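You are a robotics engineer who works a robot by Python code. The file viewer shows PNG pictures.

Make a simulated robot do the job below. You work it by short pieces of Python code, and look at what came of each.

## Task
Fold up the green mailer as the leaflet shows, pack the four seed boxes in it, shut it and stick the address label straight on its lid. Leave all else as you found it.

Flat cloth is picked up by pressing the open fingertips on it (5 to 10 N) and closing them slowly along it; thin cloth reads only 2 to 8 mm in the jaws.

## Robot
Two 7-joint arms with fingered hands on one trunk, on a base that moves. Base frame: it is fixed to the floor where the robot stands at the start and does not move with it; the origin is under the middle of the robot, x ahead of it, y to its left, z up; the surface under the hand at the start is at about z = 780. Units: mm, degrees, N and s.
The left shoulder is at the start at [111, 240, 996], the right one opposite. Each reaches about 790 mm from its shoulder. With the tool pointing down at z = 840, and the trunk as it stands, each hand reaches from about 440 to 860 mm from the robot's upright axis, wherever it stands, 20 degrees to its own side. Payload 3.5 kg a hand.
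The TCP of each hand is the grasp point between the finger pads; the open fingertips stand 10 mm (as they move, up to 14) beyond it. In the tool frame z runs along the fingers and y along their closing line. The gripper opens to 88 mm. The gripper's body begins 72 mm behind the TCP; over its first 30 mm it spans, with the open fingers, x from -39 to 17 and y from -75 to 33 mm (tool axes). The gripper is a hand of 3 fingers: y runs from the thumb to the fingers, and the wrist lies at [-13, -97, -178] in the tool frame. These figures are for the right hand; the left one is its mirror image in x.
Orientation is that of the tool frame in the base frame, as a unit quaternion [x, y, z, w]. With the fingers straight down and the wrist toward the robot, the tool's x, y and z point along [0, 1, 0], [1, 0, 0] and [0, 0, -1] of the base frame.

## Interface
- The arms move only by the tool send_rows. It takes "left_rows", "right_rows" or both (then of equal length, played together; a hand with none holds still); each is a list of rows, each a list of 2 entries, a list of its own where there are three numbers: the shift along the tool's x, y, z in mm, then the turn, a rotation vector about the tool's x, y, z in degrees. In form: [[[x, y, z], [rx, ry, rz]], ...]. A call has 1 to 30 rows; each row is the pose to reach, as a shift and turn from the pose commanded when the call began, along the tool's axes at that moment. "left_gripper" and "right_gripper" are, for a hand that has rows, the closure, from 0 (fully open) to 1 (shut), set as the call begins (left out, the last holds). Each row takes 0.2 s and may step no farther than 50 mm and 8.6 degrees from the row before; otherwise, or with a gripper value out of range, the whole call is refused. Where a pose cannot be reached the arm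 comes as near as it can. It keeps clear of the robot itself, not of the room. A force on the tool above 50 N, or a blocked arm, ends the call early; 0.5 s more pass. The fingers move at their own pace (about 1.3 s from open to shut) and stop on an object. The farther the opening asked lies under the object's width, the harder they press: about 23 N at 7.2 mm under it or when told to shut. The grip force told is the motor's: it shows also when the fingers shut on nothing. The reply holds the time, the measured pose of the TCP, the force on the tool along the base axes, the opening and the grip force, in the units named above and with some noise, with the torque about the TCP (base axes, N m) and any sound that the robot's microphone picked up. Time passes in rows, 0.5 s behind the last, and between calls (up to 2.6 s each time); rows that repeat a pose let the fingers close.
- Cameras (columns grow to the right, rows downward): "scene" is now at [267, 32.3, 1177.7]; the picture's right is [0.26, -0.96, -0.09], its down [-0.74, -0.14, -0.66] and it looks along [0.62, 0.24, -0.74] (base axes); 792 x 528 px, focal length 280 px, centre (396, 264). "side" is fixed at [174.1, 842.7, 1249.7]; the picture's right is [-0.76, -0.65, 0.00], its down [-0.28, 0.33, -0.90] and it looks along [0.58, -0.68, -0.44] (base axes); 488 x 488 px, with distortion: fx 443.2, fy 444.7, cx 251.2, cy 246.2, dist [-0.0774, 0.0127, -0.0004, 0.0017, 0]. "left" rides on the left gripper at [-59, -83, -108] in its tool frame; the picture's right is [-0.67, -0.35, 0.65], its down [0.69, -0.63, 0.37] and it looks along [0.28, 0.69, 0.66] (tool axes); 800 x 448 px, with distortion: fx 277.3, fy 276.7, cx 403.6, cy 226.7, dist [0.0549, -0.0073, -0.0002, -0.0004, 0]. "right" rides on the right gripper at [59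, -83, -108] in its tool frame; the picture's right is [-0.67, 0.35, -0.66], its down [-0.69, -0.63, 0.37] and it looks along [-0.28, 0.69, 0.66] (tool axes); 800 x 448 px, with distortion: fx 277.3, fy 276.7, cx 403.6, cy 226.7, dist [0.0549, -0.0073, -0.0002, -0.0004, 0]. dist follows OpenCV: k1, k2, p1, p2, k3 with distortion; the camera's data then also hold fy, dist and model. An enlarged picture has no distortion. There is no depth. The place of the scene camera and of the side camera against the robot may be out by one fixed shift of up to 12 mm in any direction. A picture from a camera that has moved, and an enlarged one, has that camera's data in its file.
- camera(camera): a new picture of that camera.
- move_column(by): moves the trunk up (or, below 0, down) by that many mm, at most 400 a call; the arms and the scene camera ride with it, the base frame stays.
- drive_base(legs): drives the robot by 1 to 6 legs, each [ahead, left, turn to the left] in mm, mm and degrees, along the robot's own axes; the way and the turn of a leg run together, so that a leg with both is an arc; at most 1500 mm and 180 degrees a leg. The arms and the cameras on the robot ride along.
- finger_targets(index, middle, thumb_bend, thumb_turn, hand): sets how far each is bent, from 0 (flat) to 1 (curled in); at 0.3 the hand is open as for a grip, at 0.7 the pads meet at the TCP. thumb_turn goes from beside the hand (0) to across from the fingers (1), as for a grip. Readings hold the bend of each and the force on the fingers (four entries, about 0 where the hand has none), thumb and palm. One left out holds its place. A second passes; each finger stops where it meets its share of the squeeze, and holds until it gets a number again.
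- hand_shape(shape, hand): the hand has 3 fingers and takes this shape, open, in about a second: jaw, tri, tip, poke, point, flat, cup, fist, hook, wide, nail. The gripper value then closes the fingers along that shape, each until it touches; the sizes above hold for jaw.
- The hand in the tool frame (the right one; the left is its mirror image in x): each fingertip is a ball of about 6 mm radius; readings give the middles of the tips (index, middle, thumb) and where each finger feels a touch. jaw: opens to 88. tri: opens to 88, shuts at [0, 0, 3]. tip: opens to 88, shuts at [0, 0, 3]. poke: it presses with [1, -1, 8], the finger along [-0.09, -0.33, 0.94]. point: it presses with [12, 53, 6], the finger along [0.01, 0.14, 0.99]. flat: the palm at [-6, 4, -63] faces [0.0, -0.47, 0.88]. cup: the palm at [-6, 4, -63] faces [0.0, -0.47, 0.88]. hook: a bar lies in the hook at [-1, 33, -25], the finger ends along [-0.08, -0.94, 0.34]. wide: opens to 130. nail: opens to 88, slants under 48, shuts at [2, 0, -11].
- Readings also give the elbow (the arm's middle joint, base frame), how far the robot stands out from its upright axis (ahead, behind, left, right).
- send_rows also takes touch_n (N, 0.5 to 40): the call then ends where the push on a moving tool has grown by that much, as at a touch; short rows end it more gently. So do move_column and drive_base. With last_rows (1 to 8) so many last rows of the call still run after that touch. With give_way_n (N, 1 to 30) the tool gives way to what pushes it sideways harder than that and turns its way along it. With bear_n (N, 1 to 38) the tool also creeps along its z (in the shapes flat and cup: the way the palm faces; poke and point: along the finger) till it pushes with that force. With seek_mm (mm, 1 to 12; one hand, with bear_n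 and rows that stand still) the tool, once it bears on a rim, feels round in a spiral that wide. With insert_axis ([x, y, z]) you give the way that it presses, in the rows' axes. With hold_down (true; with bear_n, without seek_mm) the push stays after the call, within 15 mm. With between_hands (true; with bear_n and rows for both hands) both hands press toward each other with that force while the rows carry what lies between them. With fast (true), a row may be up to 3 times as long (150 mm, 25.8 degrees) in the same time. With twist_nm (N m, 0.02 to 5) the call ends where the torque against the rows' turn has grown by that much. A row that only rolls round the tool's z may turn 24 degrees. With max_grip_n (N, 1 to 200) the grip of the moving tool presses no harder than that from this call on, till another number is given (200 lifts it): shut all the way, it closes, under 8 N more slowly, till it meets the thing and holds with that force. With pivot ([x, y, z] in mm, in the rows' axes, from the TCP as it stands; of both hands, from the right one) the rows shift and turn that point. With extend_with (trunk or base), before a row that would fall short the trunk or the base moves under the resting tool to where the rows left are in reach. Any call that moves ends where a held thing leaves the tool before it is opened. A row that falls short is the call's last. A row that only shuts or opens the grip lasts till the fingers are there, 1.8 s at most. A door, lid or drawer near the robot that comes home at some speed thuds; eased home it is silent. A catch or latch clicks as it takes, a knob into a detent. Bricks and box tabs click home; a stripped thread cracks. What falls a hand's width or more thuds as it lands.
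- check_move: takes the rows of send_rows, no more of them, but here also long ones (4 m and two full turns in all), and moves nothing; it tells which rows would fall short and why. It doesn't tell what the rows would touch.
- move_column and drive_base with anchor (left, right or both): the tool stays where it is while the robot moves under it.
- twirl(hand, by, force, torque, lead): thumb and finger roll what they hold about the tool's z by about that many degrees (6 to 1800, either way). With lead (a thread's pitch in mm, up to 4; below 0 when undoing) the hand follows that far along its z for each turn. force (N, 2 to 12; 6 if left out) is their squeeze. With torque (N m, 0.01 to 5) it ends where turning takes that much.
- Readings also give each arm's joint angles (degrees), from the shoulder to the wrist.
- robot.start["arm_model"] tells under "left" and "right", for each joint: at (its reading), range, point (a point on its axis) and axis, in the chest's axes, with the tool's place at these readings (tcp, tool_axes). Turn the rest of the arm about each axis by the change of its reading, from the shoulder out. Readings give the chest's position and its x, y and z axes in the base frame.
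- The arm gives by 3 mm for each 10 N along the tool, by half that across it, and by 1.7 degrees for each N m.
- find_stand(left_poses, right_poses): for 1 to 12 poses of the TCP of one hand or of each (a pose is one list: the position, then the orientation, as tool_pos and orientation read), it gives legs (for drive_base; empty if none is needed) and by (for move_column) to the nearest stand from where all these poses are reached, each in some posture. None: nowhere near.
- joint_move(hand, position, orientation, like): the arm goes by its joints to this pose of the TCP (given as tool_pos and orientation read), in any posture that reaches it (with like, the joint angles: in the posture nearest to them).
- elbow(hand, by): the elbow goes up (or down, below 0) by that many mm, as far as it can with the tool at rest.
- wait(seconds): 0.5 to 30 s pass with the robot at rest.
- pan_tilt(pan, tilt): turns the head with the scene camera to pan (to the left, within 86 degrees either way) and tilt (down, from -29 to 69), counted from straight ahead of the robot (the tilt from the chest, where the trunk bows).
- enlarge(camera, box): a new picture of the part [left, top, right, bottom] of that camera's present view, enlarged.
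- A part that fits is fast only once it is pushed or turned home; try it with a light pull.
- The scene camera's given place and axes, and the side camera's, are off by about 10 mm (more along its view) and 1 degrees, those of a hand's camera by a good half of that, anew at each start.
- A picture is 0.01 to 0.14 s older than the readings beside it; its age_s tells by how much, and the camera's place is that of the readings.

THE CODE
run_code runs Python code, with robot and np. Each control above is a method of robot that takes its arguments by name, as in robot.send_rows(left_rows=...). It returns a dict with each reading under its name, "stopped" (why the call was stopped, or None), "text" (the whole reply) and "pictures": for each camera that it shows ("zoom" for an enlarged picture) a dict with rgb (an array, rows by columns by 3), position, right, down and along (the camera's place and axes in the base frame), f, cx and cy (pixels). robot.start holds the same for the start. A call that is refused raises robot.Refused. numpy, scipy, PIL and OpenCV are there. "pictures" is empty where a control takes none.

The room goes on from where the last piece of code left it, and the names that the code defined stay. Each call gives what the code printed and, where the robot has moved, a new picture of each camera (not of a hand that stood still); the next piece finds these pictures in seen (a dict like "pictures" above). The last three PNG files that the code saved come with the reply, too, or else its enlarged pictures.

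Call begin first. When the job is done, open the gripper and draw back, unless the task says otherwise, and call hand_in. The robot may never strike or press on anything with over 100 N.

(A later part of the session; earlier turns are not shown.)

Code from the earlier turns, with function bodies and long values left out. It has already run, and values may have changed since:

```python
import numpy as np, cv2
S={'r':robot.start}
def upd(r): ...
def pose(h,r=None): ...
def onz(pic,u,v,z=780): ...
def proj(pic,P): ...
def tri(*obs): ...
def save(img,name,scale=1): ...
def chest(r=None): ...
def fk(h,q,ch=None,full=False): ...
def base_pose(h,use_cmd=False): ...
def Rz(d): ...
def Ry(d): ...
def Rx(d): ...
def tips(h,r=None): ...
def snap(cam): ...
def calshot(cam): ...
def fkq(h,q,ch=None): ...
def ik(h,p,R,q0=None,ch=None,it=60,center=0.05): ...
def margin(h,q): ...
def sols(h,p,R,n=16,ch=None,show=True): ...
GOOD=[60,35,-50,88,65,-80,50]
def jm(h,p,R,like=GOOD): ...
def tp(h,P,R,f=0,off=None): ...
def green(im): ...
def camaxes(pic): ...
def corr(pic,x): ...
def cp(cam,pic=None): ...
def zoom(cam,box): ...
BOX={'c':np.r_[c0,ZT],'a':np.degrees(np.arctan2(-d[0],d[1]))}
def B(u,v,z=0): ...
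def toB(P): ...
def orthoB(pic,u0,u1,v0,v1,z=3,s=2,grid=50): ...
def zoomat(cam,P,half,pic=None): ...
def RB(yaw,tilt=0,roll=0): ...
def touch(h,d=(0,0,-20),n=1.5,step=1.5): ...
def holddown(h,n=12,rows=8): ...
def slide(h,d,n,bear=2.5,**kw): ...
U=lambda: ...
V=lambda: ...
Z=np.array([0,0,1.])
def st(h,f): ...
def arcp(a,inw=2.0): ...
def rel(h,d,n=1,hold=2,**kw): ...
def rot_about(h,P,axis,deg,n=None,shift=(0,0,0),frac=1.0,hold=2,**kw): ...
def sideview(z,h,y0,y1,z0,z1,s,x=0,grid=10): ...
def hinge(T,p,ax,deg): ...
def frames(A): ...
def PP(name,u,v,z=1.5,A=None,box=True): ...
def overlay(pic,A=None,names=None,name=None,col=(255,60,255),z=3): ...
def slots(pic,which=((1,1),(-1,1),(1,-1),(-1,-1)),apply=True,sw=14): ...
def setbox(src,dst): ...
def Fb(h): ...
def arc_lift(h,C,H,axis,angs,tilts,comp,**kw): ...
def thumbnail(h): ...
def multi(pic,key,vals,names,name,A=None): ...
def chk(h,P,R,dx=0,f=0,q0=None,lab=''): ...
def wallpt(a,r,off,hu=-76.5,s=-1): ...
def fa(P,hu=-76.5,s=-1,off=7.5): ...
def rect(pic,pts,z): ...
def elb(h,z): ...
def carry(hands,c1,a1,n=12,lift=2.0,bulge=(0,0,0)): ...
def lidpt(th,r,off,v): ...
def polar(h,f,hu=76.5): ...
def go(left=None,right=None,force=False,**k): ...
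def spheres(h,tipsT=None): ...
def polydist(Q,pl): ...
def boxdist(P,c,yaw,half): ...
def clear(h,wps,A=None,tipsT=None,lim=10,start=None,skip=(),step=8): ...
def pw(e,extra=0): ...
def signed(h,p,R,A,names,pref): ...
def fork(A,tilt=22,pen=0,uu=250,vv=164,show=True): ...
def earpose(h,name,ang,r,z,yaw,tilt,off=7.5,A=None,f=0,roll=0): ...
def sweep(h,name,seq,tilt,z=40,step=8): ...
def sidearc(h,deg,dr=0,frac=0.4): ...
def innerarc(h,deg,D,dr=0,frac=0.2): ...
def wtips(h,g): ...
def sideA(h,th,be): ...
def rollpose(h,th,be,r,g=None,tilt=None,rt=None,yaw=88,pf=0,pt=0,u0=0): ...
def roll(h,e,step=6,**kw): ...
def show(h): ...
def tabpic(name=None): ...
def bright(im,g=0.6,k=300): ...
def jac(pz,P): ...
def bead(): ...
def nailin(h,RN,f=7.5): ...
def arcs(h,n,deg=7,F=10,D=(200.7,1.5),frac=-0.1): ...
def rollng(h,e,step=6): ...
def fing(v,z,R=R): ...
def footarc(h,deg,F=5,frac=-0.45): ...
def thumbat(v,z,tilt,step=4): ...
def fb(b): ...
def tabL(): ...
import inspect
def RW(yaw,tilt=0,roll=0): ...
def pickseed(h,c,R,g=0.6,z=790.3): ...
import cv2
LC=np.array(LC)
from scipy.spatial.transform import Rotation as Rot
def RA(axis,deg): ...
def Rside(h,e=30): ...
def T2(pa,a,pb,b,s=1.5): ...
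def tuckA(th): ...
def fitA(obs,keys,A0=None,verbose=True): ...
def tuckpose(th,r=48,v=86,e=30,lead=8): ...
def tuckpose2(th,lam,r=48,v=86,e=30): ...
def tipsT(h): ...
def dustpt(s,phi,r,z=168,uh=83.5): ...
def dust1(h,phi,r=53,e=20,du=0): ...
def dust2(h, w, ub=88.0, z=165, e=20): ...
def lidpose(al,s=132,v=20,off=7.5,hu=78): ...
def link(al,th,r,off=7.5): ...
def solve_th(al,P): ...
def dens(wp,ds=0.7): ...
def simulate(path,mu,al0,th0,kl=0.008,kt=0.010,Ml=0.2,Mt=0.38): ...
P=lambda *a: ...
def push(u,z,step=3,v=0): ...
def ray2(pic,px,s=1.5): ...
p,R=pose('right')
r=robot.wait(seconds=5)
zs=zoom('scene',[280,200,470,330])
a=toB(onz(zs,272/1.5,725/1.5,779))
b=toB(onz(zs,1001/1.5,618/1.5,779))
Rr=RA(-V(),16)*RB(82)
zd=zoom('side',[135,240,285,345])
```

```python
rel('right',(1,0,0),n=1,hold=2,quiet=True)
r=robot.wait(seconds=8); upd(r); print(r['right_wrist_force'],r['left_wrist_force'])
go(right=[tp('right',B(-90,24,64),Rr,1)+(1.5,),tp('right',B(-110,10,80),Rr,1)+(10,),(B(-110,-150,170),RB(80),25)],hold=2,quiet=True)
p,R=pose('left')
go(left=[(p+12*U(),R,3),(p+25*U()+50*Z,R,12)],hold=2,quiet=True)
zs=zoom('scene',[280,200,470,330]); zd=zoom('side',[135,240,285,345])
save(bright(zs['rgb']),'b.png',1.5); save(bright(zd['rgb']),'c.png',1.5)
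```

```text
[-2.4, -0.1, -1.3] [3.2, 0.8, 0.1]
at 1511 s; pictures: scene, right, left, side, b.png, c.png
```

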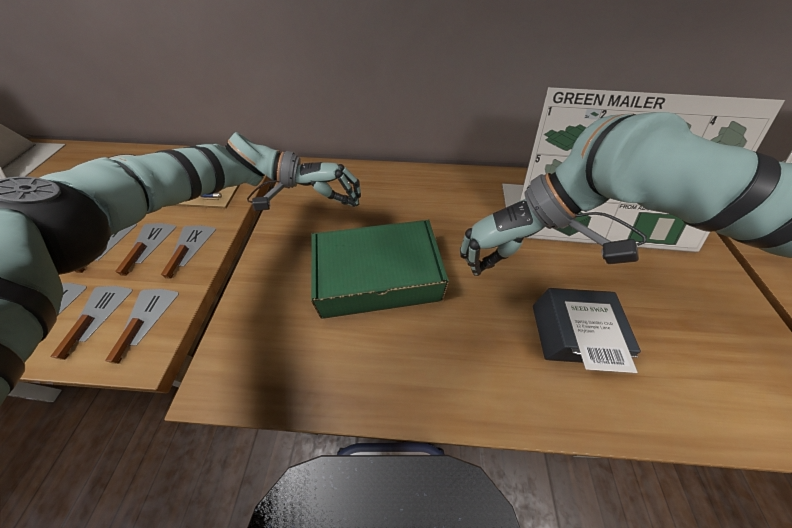

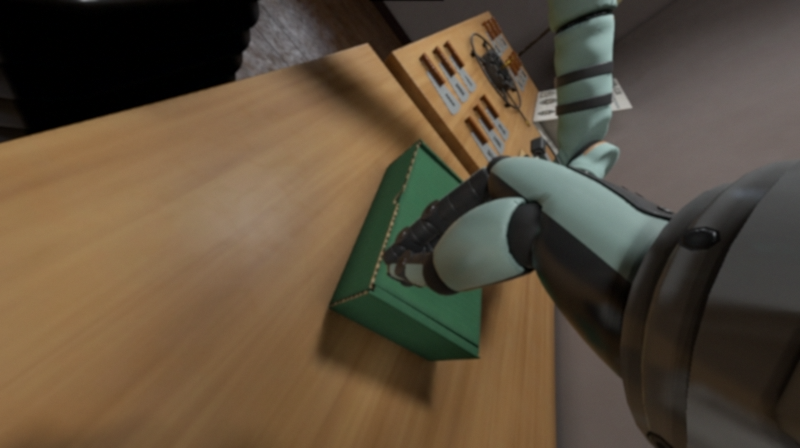

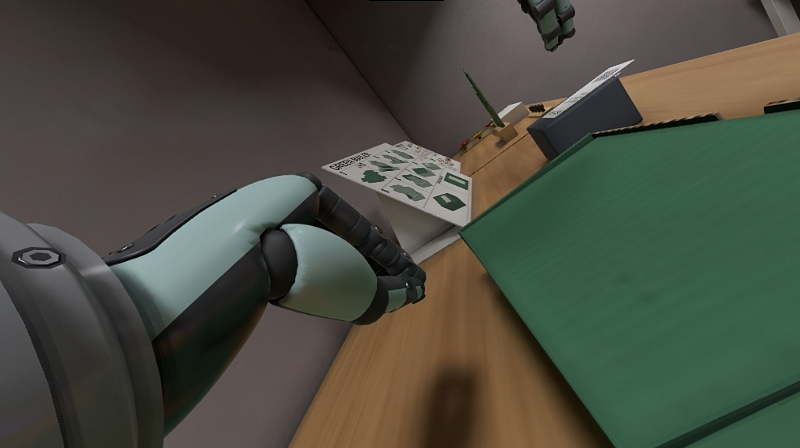

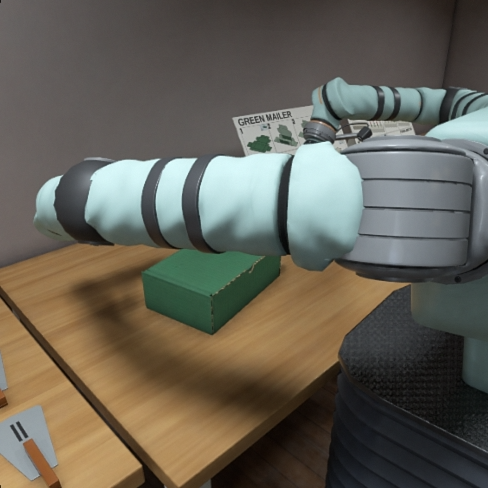

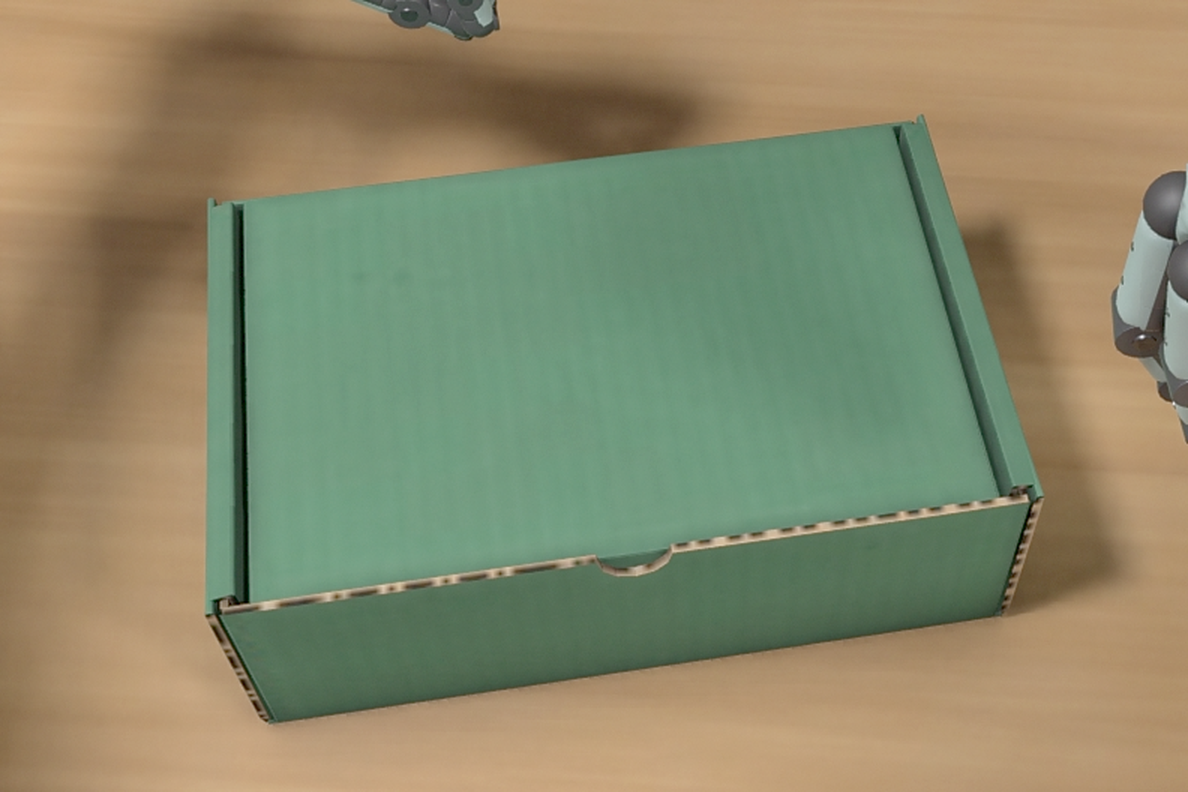

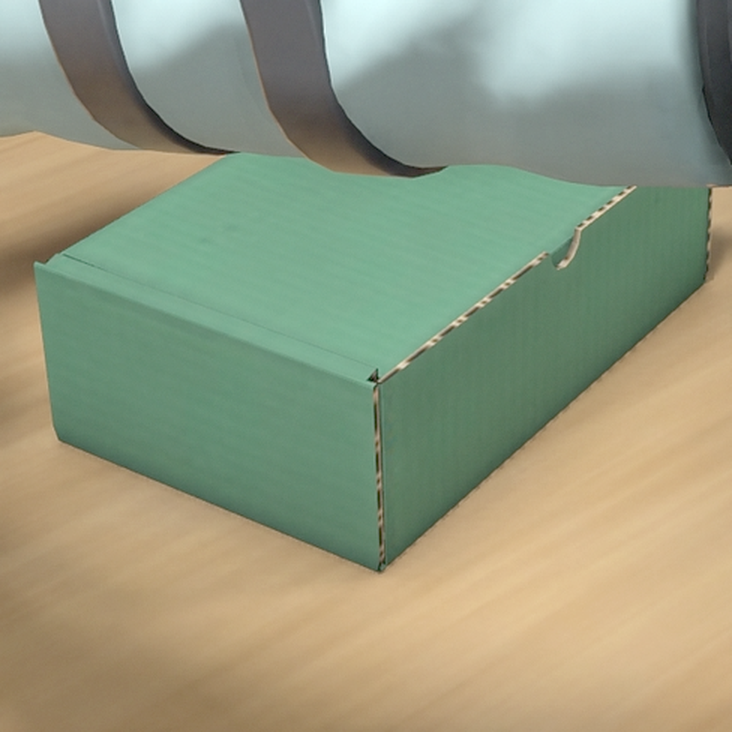

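```python
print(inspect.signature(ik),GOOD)
am=robot.start['arm_model']['right']; 
try: print([j['range'] for j in am['joints']])
except Exception as e: print({k:(v if k=='range' else '...') for k,v in am.items()} if isinstance(am,dict) else am)
def Rg(yaw,pitch=0,top=True):
    M=np.c_[[0,-1,0],[0,0,-1],[1,0,0]] if top else np.c_[[0,1,0],[0,0,1],[1,0,0]]
    return RA([0,0,1],yaw)*RA([0,1,0],pitch)*Rot.from_matrix(M.astype(float))
rx,ry,_=S['r']['robot x, y, heading']; rng=np.random.default_rng(0)
seeds=[GOOD,[50,40,-40,90,-30,60,-60],[50,40,-40,90,130,-60,-90],[50,30,-30,90,-90,-40,0],[50,30,-30,90,90,40,0],[50,30,-30,90,0,-40,-120],[50,30,-30,90,0,40,120]]
for lab,P_,R_,stand in [('disp',np.array([502,-46,856.]),Rg(-4.5,5),(-100,150)),('disp30',np.array([502,-46,856.]),Rg(20,5),(-80,120)),('box',B(-47,-20,100),Rg(8.6,15),(90,360)),('box30',B(-47,-20,100),Rg(33,15),(90,330))]:
    for q0 in seeds:
        chk('right',P_-[stand[0]-rx,stand[1]-ry,0],R_,f=2,q0=q0,lab=lab)
```

```text
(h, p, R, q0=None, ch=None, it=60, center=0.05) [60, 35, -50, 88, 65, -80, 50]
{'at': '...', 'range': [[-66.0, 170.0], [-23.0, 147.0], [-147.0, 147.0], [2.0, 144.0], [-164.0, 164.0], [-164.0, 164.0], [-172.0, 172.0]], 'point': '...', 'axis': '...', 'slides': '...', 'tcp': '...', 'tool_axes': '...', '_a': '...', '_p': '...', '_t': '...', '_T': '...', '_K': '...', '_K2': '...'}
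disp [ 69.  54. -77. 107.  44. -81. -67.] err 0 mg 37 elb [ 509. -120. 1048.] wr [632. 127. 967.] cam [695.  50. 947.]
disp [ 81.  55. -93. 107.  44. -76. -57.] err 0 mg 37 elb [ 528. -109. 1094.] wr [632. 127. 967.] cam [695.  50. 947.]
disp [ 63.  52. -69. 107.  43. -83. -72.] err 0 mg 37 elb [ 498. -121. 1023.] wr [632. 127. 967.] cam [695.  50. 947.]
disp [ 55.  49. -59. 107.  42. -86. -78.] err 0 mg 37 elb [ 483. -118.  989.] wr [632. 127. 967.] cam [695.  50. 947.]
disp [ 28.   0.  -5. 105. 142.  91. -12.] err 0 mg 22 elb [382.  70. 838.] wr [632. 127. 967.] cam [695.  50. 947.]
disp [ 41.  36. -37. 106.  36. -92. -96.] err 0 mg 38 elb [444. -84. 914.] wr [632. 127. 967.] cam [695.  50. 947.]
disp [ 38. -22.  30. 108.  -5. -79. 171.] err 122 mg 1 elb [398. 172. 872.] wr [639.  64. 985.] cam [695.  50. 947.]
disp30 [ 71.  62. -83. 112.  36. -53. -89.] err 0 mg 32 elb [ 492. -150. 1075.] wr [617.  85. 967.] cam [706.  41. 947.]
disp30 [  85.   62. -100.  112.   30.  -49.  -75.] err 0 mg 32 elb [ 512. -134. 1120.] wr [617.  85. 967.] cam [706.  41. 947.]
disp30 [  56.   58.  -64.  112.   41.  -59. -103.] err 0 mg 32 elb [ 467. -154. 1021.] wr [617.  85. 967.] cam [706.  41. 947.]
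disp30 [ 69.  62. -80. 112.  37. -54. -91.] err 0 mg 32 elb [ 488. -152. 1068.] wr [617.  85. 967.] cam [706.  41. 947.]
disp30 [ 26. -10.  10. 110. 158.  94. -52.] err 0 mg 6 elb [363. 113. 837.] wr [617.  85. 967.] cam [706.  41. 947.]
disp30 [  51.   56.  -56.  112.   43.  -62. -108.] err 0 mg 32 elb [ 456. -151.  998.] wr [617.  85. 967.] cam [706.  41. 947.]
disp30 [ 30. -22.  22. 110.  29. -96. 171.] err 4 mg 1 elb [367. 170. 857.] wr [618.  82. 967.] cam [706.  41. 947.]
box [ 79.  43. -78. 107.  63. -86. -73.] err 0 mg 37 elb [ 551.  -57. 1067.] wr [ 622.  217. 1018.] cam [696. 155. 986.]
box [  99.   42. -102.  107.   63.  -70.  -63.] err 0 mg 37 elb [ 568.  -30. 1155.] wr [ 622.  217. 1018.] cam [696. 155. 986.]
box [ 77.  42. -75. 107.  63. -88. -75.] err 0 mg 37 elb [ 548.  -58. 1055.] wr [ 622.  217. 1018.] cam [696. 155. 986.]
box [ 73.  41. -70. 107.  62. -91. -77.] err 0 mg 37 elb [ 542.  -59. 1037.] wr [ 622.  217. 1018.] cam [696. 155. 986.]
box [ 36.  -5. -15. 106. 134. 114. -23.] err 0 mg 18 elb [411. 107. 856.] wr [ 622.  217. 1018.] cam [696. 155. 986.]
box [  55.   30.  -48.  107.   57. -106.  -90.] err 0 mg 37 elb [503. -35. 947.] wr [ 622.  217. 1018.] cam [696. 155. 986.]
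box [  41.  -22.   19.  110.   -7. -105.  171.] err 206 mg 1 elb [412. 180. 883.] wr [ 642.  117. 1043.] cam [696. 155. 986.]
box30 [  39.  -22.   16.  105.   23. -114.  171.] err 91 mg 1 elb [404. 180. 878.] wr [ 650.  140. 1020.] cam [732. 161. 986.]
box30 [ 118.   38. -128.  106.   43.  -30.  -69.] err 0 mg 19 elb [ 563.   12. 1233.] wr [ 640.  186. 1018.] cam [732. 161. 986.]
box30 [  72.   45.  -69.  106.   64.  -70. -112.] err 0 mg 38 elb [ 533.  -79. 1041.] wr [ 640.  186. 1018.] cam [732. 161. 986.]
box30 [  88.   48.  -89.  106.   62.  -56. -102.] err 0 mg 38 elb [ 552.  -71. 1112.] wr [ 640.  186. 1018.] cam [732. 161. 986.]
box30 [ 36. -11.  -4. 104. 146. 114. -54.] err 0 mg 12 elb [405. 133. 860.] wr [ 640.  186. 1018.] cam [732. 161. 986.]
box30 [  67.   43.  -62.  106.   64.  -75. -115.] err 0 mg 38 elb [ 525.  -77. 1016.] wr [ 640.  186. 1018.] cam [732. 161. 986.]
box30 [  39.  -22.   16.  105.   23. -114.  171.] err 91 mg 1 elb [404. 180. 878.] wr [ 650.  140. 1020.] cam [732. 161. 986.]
at 1511 s; pictures: none, as the robot has not moved
```

```python
go(left=[(B(80,120,190),RB(-80,20),30),(B(-40,160,230),RB(-55,5),35)],hold=0,quiet=True)
go(right=[(B(-110,-150,220),RB(80),25)],hold=0,quiet=True)
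r=robot.drive_base(legs=[[-300,-150,0]]); upd(r); print(r['stopped'],r['robot x, y, heading'],r['right_tool_pos'],r['right_joint angles'],r['left_tool_pos'])
Rd=Rg(-4.5,3)
q=Rd.as_quat()
r=robot.joint_move(hand='right',position=[425,-40,940],orientation=[float(x) for x in q],like=[69,54,-77,107,44,-81,-67]); upd(r)
print(r['stopped'],r['right_tool_pos'],r['right_joint angles'],r['right_elbow'])
```

```text
None [-105.5, 142.1, -0.5] [308.7, 0.5, 998.7] [74.3, 73.7, -49.9, 118.9, 133.6, -76.3, -7.6] [334.2, 320.1, 1007.0]
None [424.8, -40.1, 939.8] [71.0, 60.6, -70.0, 129.7, 57.8, -103.1, -55.8] [191.5, -291.3, 1075.5]
at 1521 s; pictures: scene, right, left, side
```

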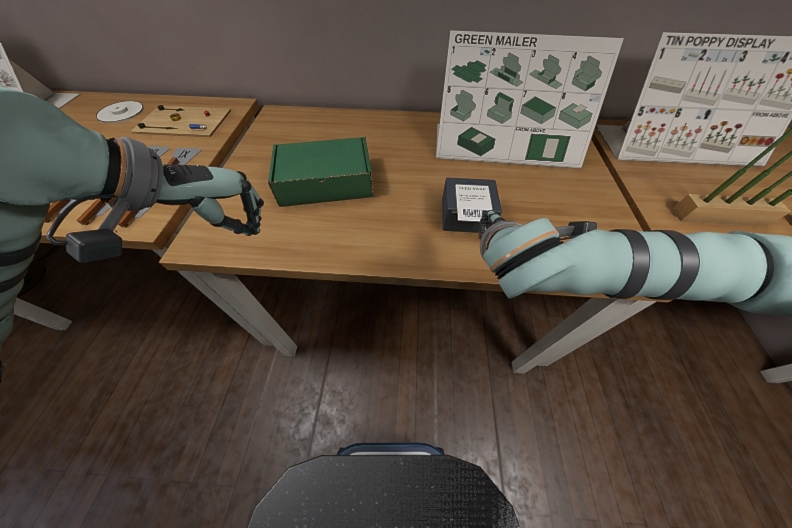

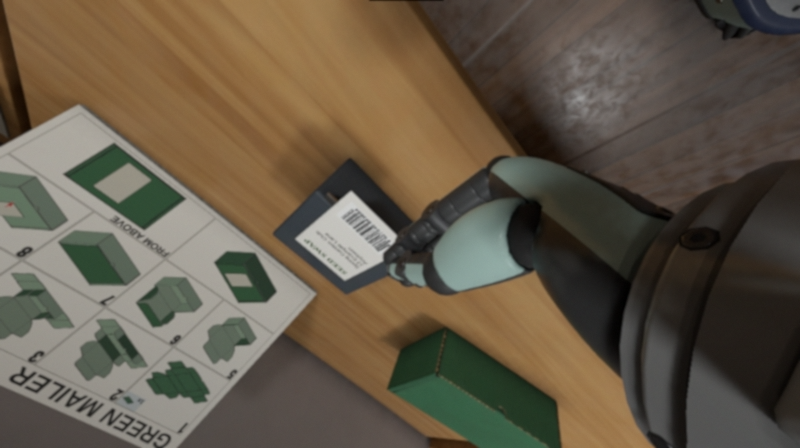

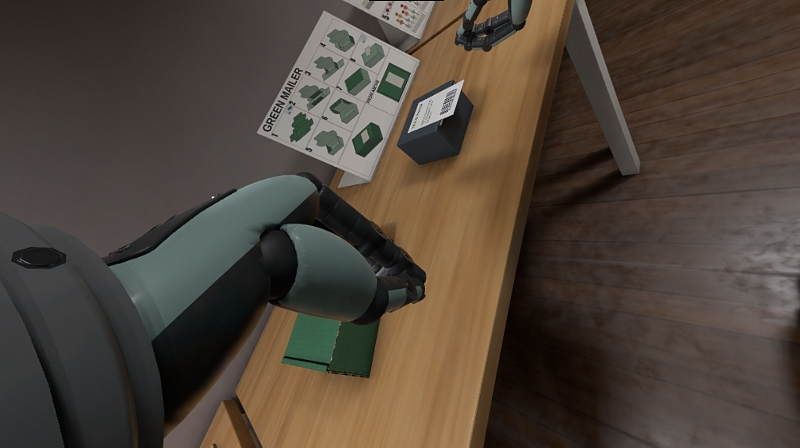

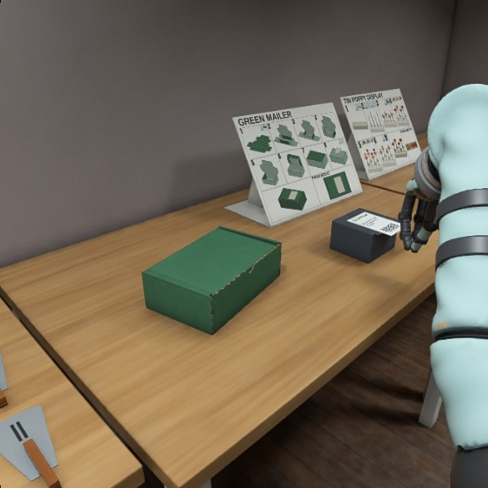

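```python
ld=np.array([np.cos(np.radians(-4.5)),np.sin(np.radians(-4.5)),0]); LF=(LC[2]+LC[3])/2
Pg=LF+9*ld; Pg[2]=855.7; print(Pg)
Rd=Rg(-4.5,0)
def gp(back=0,dz=0): return Pg-(3+back)*ld+[0,0,dz],Rd
print(clear('right',[gp(35)],lim=25))
go(right=[gp(50,40)+(15,),gp(32)+(12,)],hold=4,right_gripper=0.68,max_grip_n=10)
print(tipsT('right'),tips('right').round(1),S['r']['right_elbow'])
pr=cp('right',snap('right'))
print([np.round(proj(pr,c_),1) for c_ in LC])
zr=zoom('right',[240,150,480,380]); 
im=bright(zr['rgb']).copy()
for c_ in list(LC)+[Pg]:
    x,y=np.ravel(proj(zr,c_))[:2]; cv2.circle(im,(int(round(x)),int(round(y))),4,(255,0,255),1)
save(im,'a.png',1.5)
save(bright(zoom('left',[390,40,520,170])['rgb']),'b.png',1.5)
```

```text
[499.5 -46.5 855.7]
  clear right ok
{}
t 1523.3 stopped: None
  right p [465.3, -44.3, 856.7] z [1.0, -0.08, 0.0] y [0.0, -0.0, -1.0] F [-0.2, -0.6, 0.3] gap 26.9 g 0.1 ff [0.1, 0.0, 0.0, 0.1, 0.1, 0.0]
[[  5.   20.2   2.7]
 [ -9.4  20.1   3.1]
 [ -0.5 -20.2   2.6]] [[467.6 -49.5 836.5]
 [469.2 -35.2 836.6]
 [467.9 -44.  876.9]] [189.9, -278.6, 1027.2]
[array([[335.2, 333.8]]), array([[268.1, 282.2]]), array([[333.9, 236.1]]), array([[420.1, 314.8]])]
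at 1523 s; pictures: scene, right, side, a.png, b.png
```

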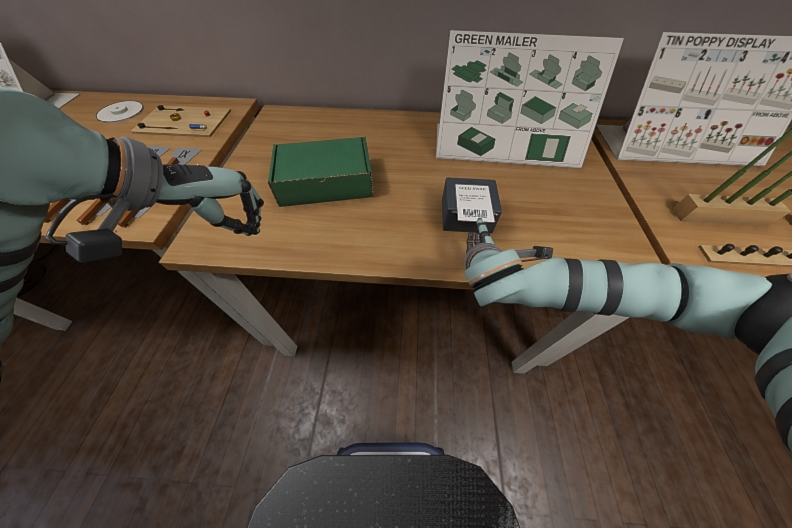

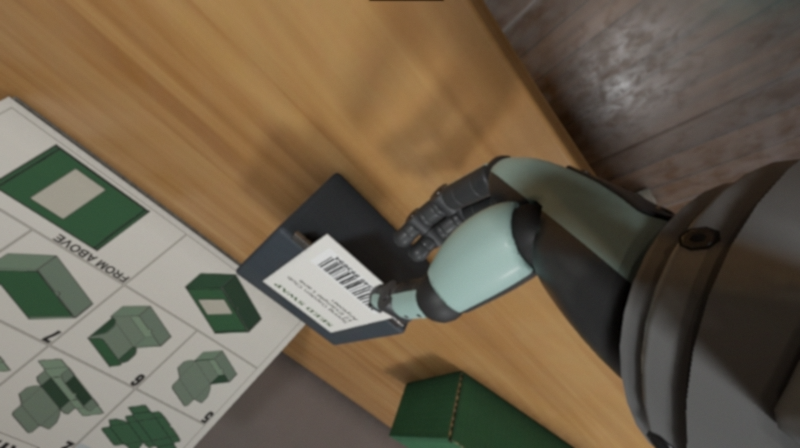

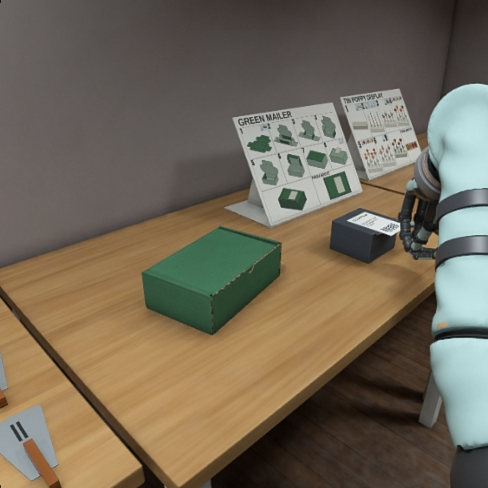

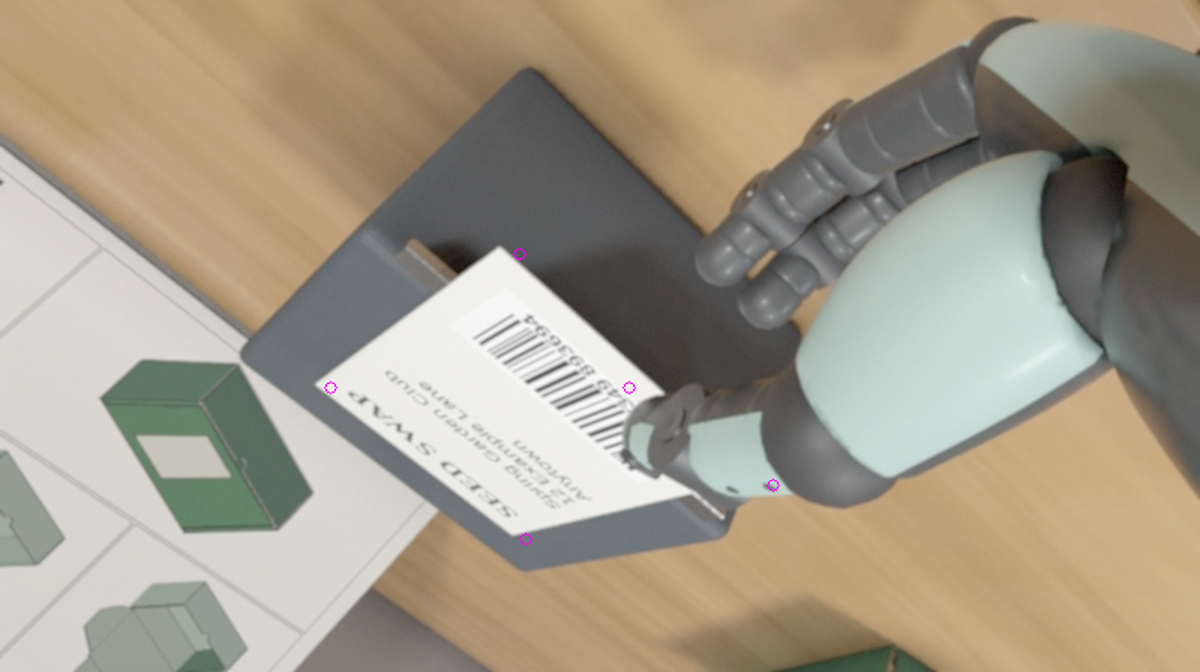

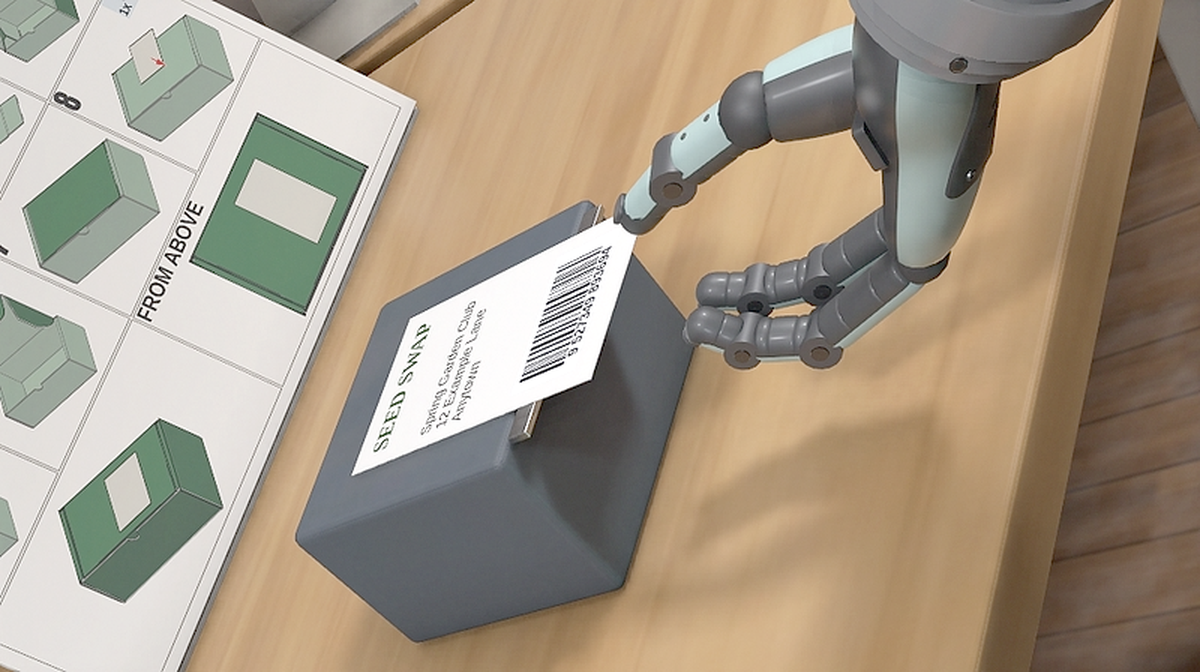

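```python
zl=zoom('left',[390,40,520,170])
print('BL',tri((zr,513/1.5,536/1.5),(zl,353/1.5,474/1.5)),LC[0].round(1))
print('BR',tri((zr,315/1.5,384/1.5),(zl,411/1.5,315/1.5)),LC[1].round(1))
for z_ in (853,855.7):
    print(z_,'right',[onz(zr,a/1.5,b/1.5,z_).round(1) for a,b in ((513,536),(315,384),(499,247))])
    print(z_,'left',[onz(zl,a/1.5,b/1.5,z_).round(1) for a,b in ((353,474),(411,315),(592,381))])
# fingertips as seen by the right camera against their readings
for i,n in enumerate(('idx','mid','th')): print(n,(np.ravel(proj(zr,tips('right')[i]))[:2]*1.5).round(),(np.ravel(proj(zl,tips('right')[i]))[:2]*1.5).round())
```

```text
BL (array([609.2, -19.4, 854.5]), array([1.7, 1.7])) [605.8 -17.2 856.1]
BR (array([602.4, -95.7, 854.9]), array([1.4, 1.4])) [600.3 -92.3 855.5]
853 right [array([618.3, -17.4, 853. ]), array([611.9, -96.1, 853. ]), array([493.8, -86.8, 853. ])]
853 left [array([608.4, -19. , 853. ]), array([602.8, -96.4, 853. ]), array([494.7,  -8.4, 853. ])]
855.7 right [array([610.7, -19.6, 855.7]), array([604.4, -96.1, 855.7]), array([489.7, -87. , 855.7])]
855.7 left [array([604.4, -15.1, 855.7]), array([598.9, -91.7, 855.7]), array([491.9,  -4.7, 855.7])]
idx [739. 261.] [714. 286.]
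mid [784. 308.] [702. 321.]
th [681. 439.] [640. 207.]
at 1523 s; pictures: 1998_zoom.png
```

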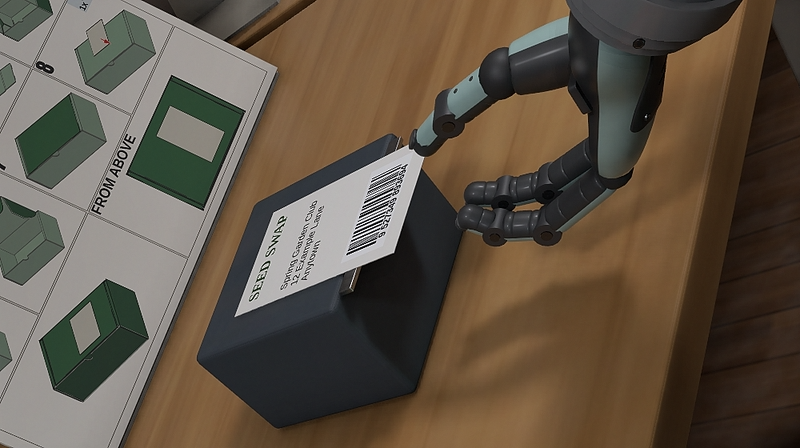

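```python
Pg[2]=854.2; Pg[:2]+=np.array([0,1.2])
go(right=[gp(8)+(8,),gp(0)+(3,)],hold=3,touch_n=3)
go(right=[gp(0)],hold=2,quiet=True); print(tips('right').round(1))
save(bright(zoom('left',[390,40,520,170])['rgb']),'a.png',1.5)
go(right=[gp(0)],hold=9,right_gripper=1.0,max_grip_n=10)
print(tipsT('right'),tips('right').round(1))
save(bright(zoom('left',[390,40,520,170])['rgb']),'b.png',1.5)
```

```text
t 1525.6 stopped: None
  right p [495.0, -44.6, 853.9] z [1.0, -0.08, 0.0] y [0.0, -0.0, -1.0] F [-1.4, 0.4, 0.9] gap 26.9 g 0.1 ff [0.0, 0.0, 0.0, 0.0, 0.0, 0.1]
[[499.9 -50.2 834.2]
 [501.4 -35.9 834.3]
 [500.2 -44.9 874.6]]
t 1528.7 stopped: None
  right p [497.5, -44.9, 856.4] z [1.0, -0.07, 0.0] y [0.0, 0.0, -1.0] F [0.6, 0.0, 2.3] gap 0.1 g 10.0 ff [3.8, 4.1, 0.0, 0.0, 11.4, 0.0]
[[  4.2   3.7   1.6]
 [-10.5   4.1   3.3]
 [  0.7  -3.8   3.1]] [[498.8 -49.2 852.7]
 [501.6 -34.7 852.3]
 [500.5 -45.8 860.2]]
at 1529 s; pictures: scene, right, side, a.png, b.png
```

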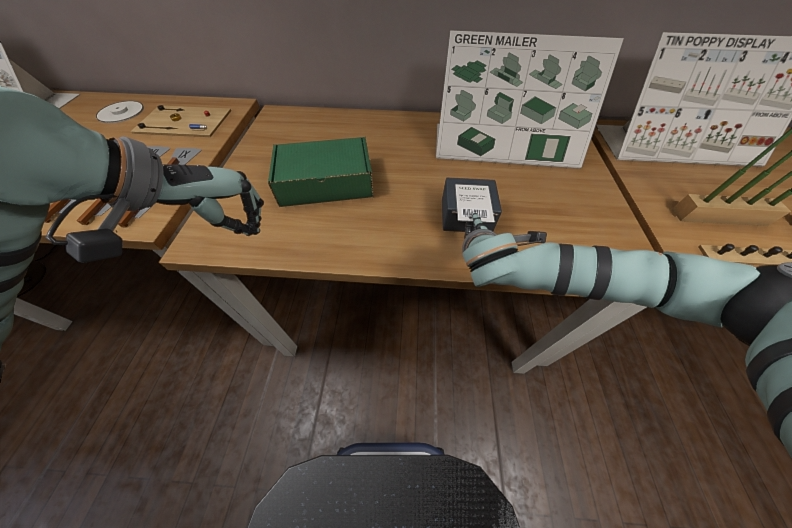

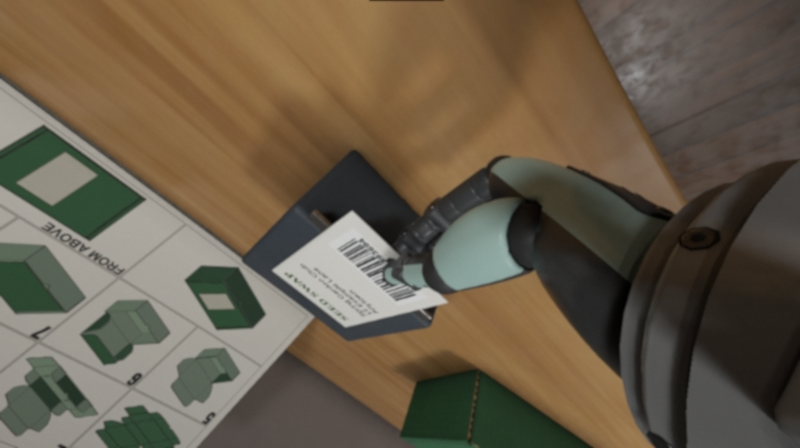

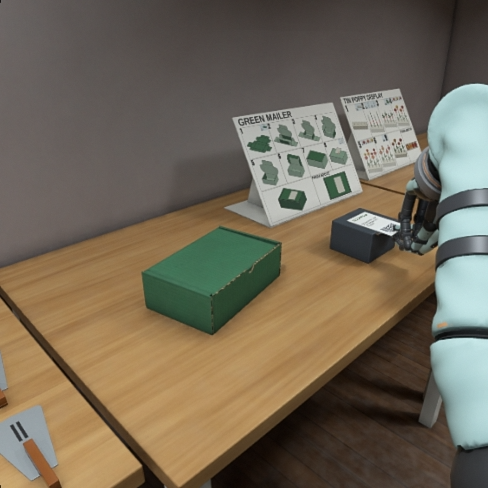

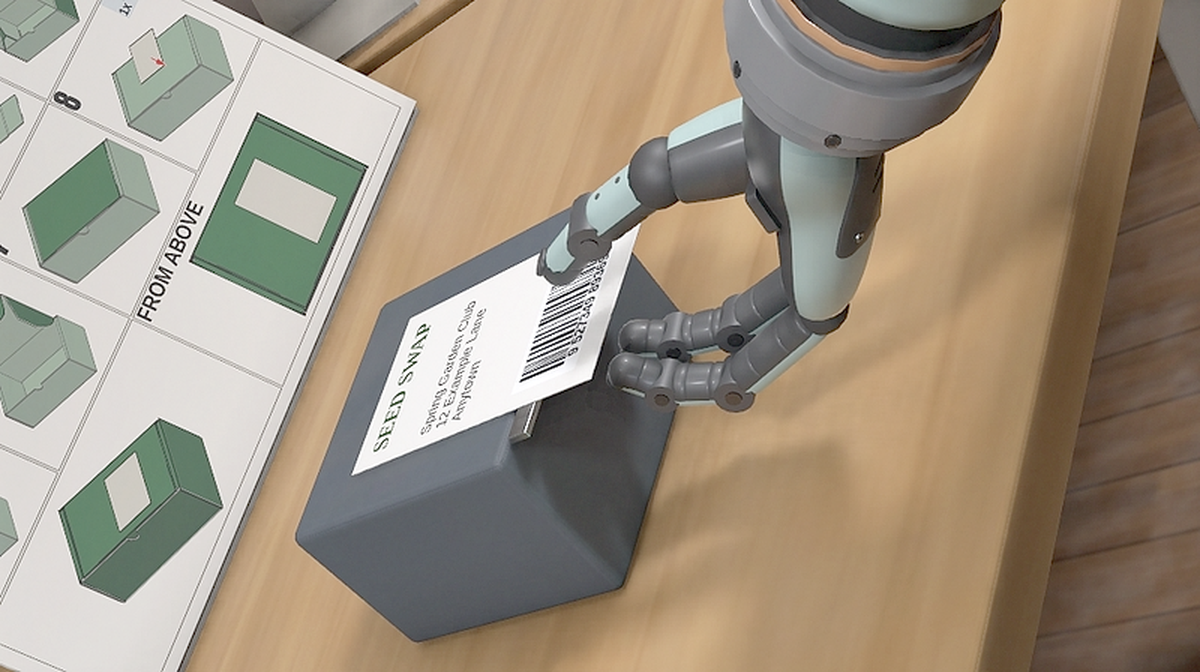

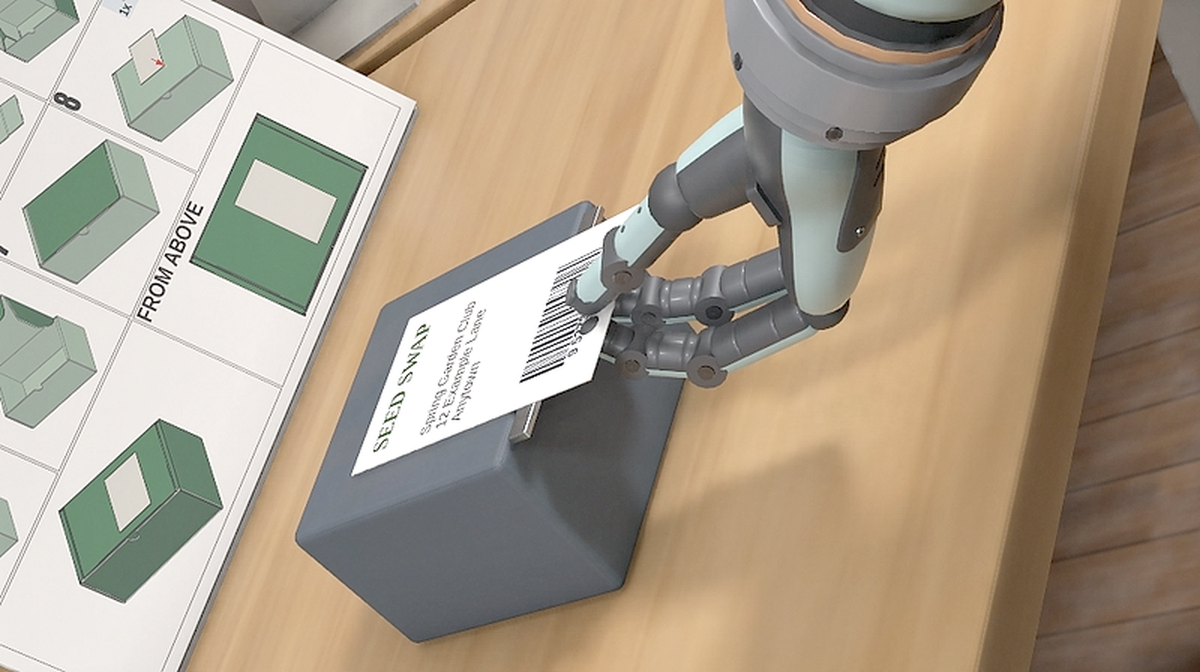

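```python
p0,_=pose('right')
for b,dz in ((0,1),(2,3),(5,6),(9,10)):
    go(right=[(p0-b*ld+[0,0,dz],Rd,1.5)],hold=2,quiet=True); show('right')
    if np.linalg.norm(S['r']['right_wrist_force'])>9 or S['r']['stopped']: print(S['r']['stopped']); break
save(bright(zoom('left',[390,40,520,170])['rgb']),'b.png',1.5)
```

```text
idx [-254.4 -333.3   73.8] thumb [-252.2 -330.2   81.3] F [0.8 0.1 3.1] ff [4.0, 4.2, 0.1, 0.1, 10.9, 0.1] gap 0.1 g 9.6 []
idx [-256.8 -332.8   74.1] thumb [-254.5 -329.9   82.4] F [-0.3  0.   0.2] ff [4.7, 4.7, 0.0, 0.0, 9.8, 0.0] gap 0.1 g 9.7 []
idx [-258.3 -330.6   78.9] thumb [-257.8 -327.4   87.1] F [ 0.6 -0.4  0. ] ff [5.7, 4.4, 0.0, 0.0, 10.0, 0.0] gap 0.1 g 9.8 []
idx [-260.6 -333.9   81.9] thumb [-260.1 -330.6   90.1] F [ 0.4  0.1 -0.1] ff [5.6, 4.4, 0.1, 0.0, 9.9, 0.0] gap 0.1 g 9.9 []
at 1533 s; pictures: scene, right, side, b.png
```

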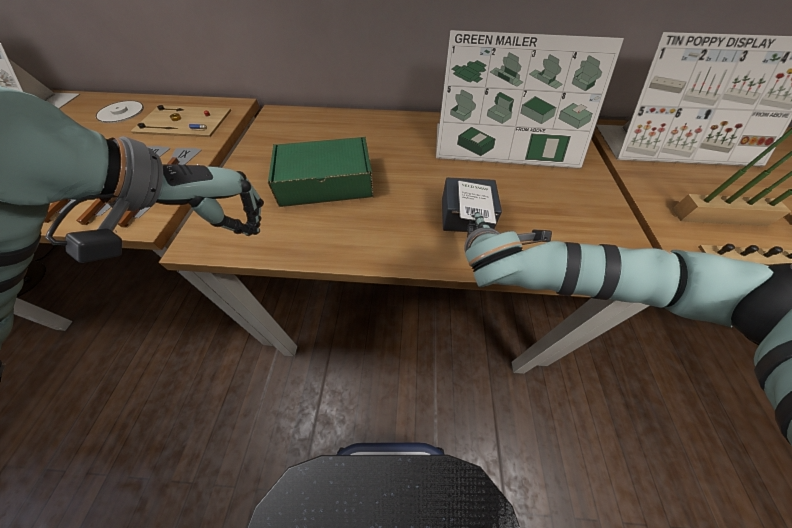

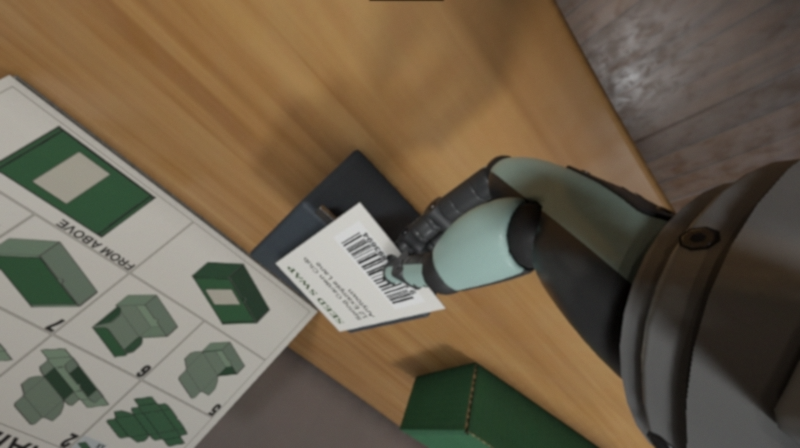

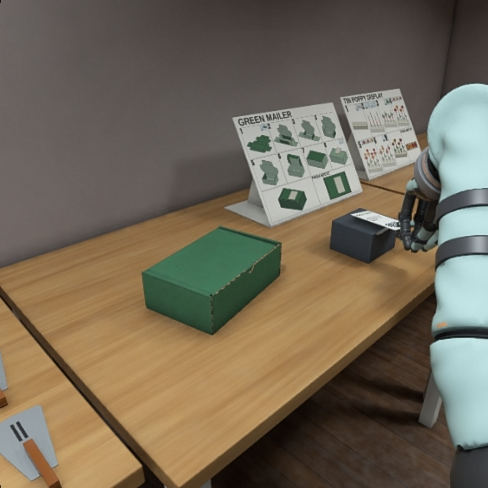

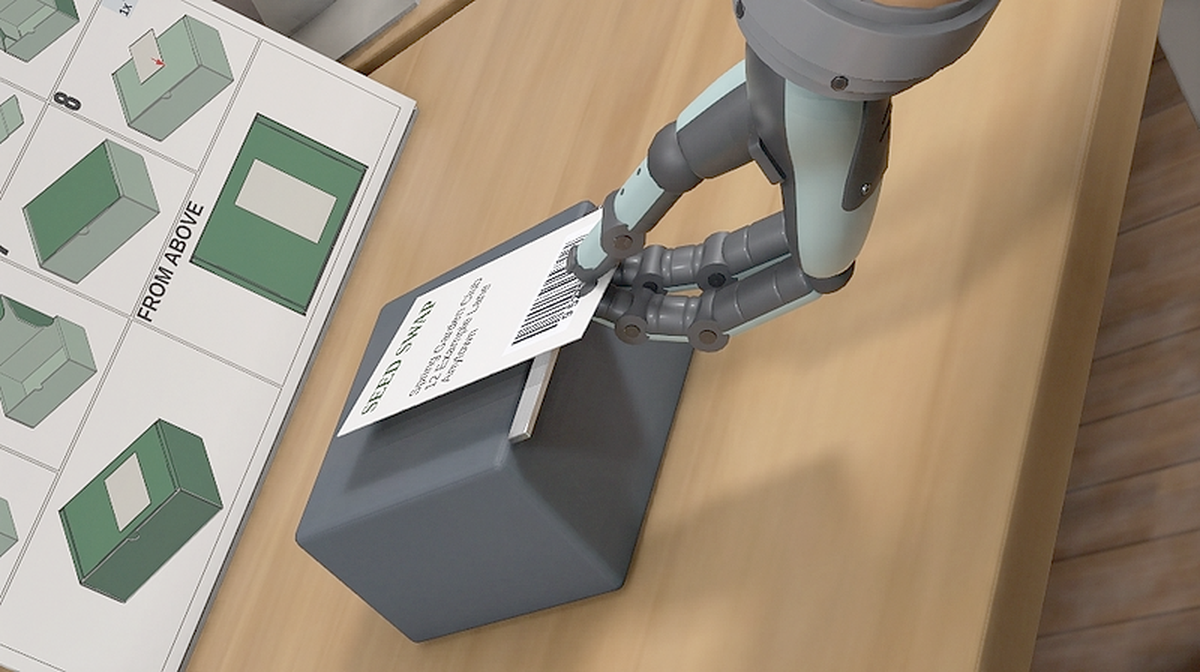

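```python
p,_=pose('right')
go(right=[(p+[0,0,65],Rd,12)],hold=1)
r=robot.drive_base(legs=[[190,200,0]]); upd(r); print(r['stopped'],r['robot x, y, heading'],r['right_tool_pos'],r['left_tool_pos'])
go(left=[(B(-10,190,200),RB(-65,5),30)],hold=0,quiet=True)
go(right=[(B(-51,-20,140),Rg(BOX['a'],0),25)],hold=3,astep=5)
print(S['r']['right_joint angles'],S['r']['right_elbow'])
```

```text
t 1534.7 stopped: None
  right p [487.4, -44.1, 931.6] z [1.0, -0.08, -0.0] y [-0.0, 0.0, -1.0] F [-0.1, -0.2, -0.2] gap 0.1 g 10.3 ff [5.5, 4.7, 0.0, 0.1, 10.2, 0.0]
    right off target [-2.3  2.3  1.3] 0.3 deg; joints [72.2, 57.5, -71.1, 116.1, 49.7, -90.9, -64.6]
None [79.4, 339.5, -0.8] [680.9, 152.5, 931.1] [528.2, 519.0, 1006.6]
t 1540.5 stopped: None
  right p [656.7, 289.8, 919.3] z [0.99, 0.13, 0.0] y [0.0, 0.0, -1.0] F [0.0, 0.5, -0.6] gap 0.1 g 9.1 ff [6.3, 4.4, 0.0, 0.0, 10.7, 0.0]
[75.5, 39.9, -74.1, 112.2, 47.4, -94.3, -65.7] [430.1, -4.5, 1045.2]
at 1540 s; pictures: scene, right, left, side
```

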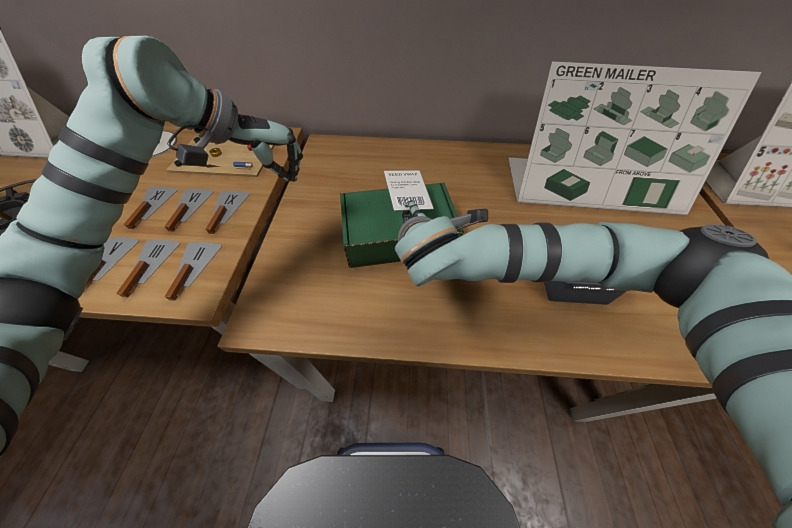

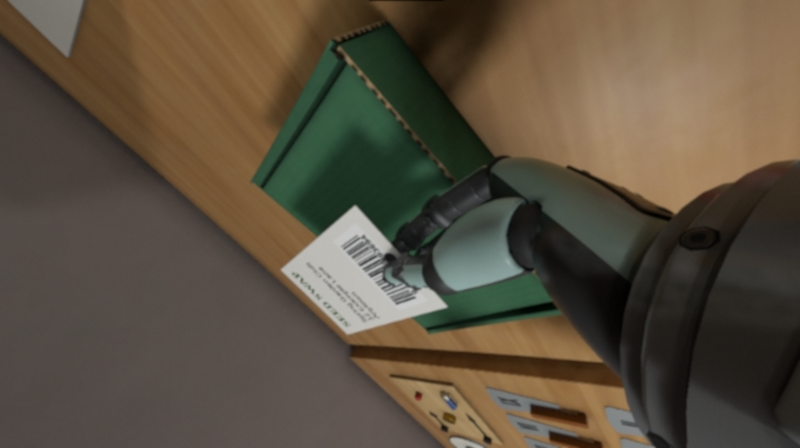

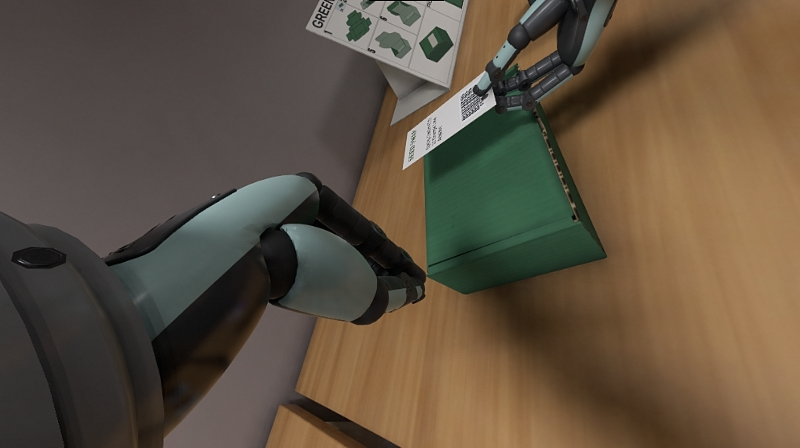

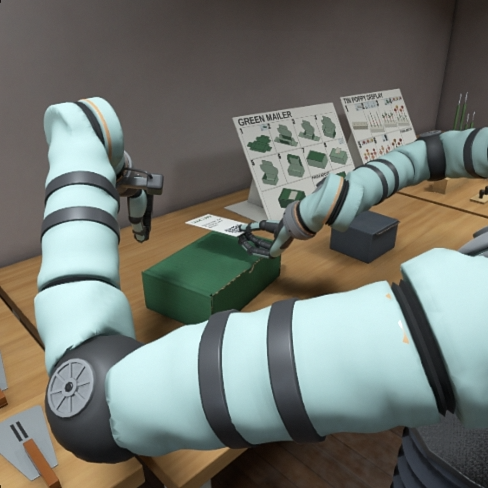

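```python
zs=zoom('scene',[330,162,480,262]); zl=zoom('left',[380,55,620,305]); zd=zoom('side',[130,200,300,340])
save(bright(zs['rgb']),'a.png',1.5); save(bright(zl['rgb']),'b.png',2); save(bright(zd['rgb']),'c.png',2)
```

```text
at 1540 s; pictures: a.png, b.png, c.png
```

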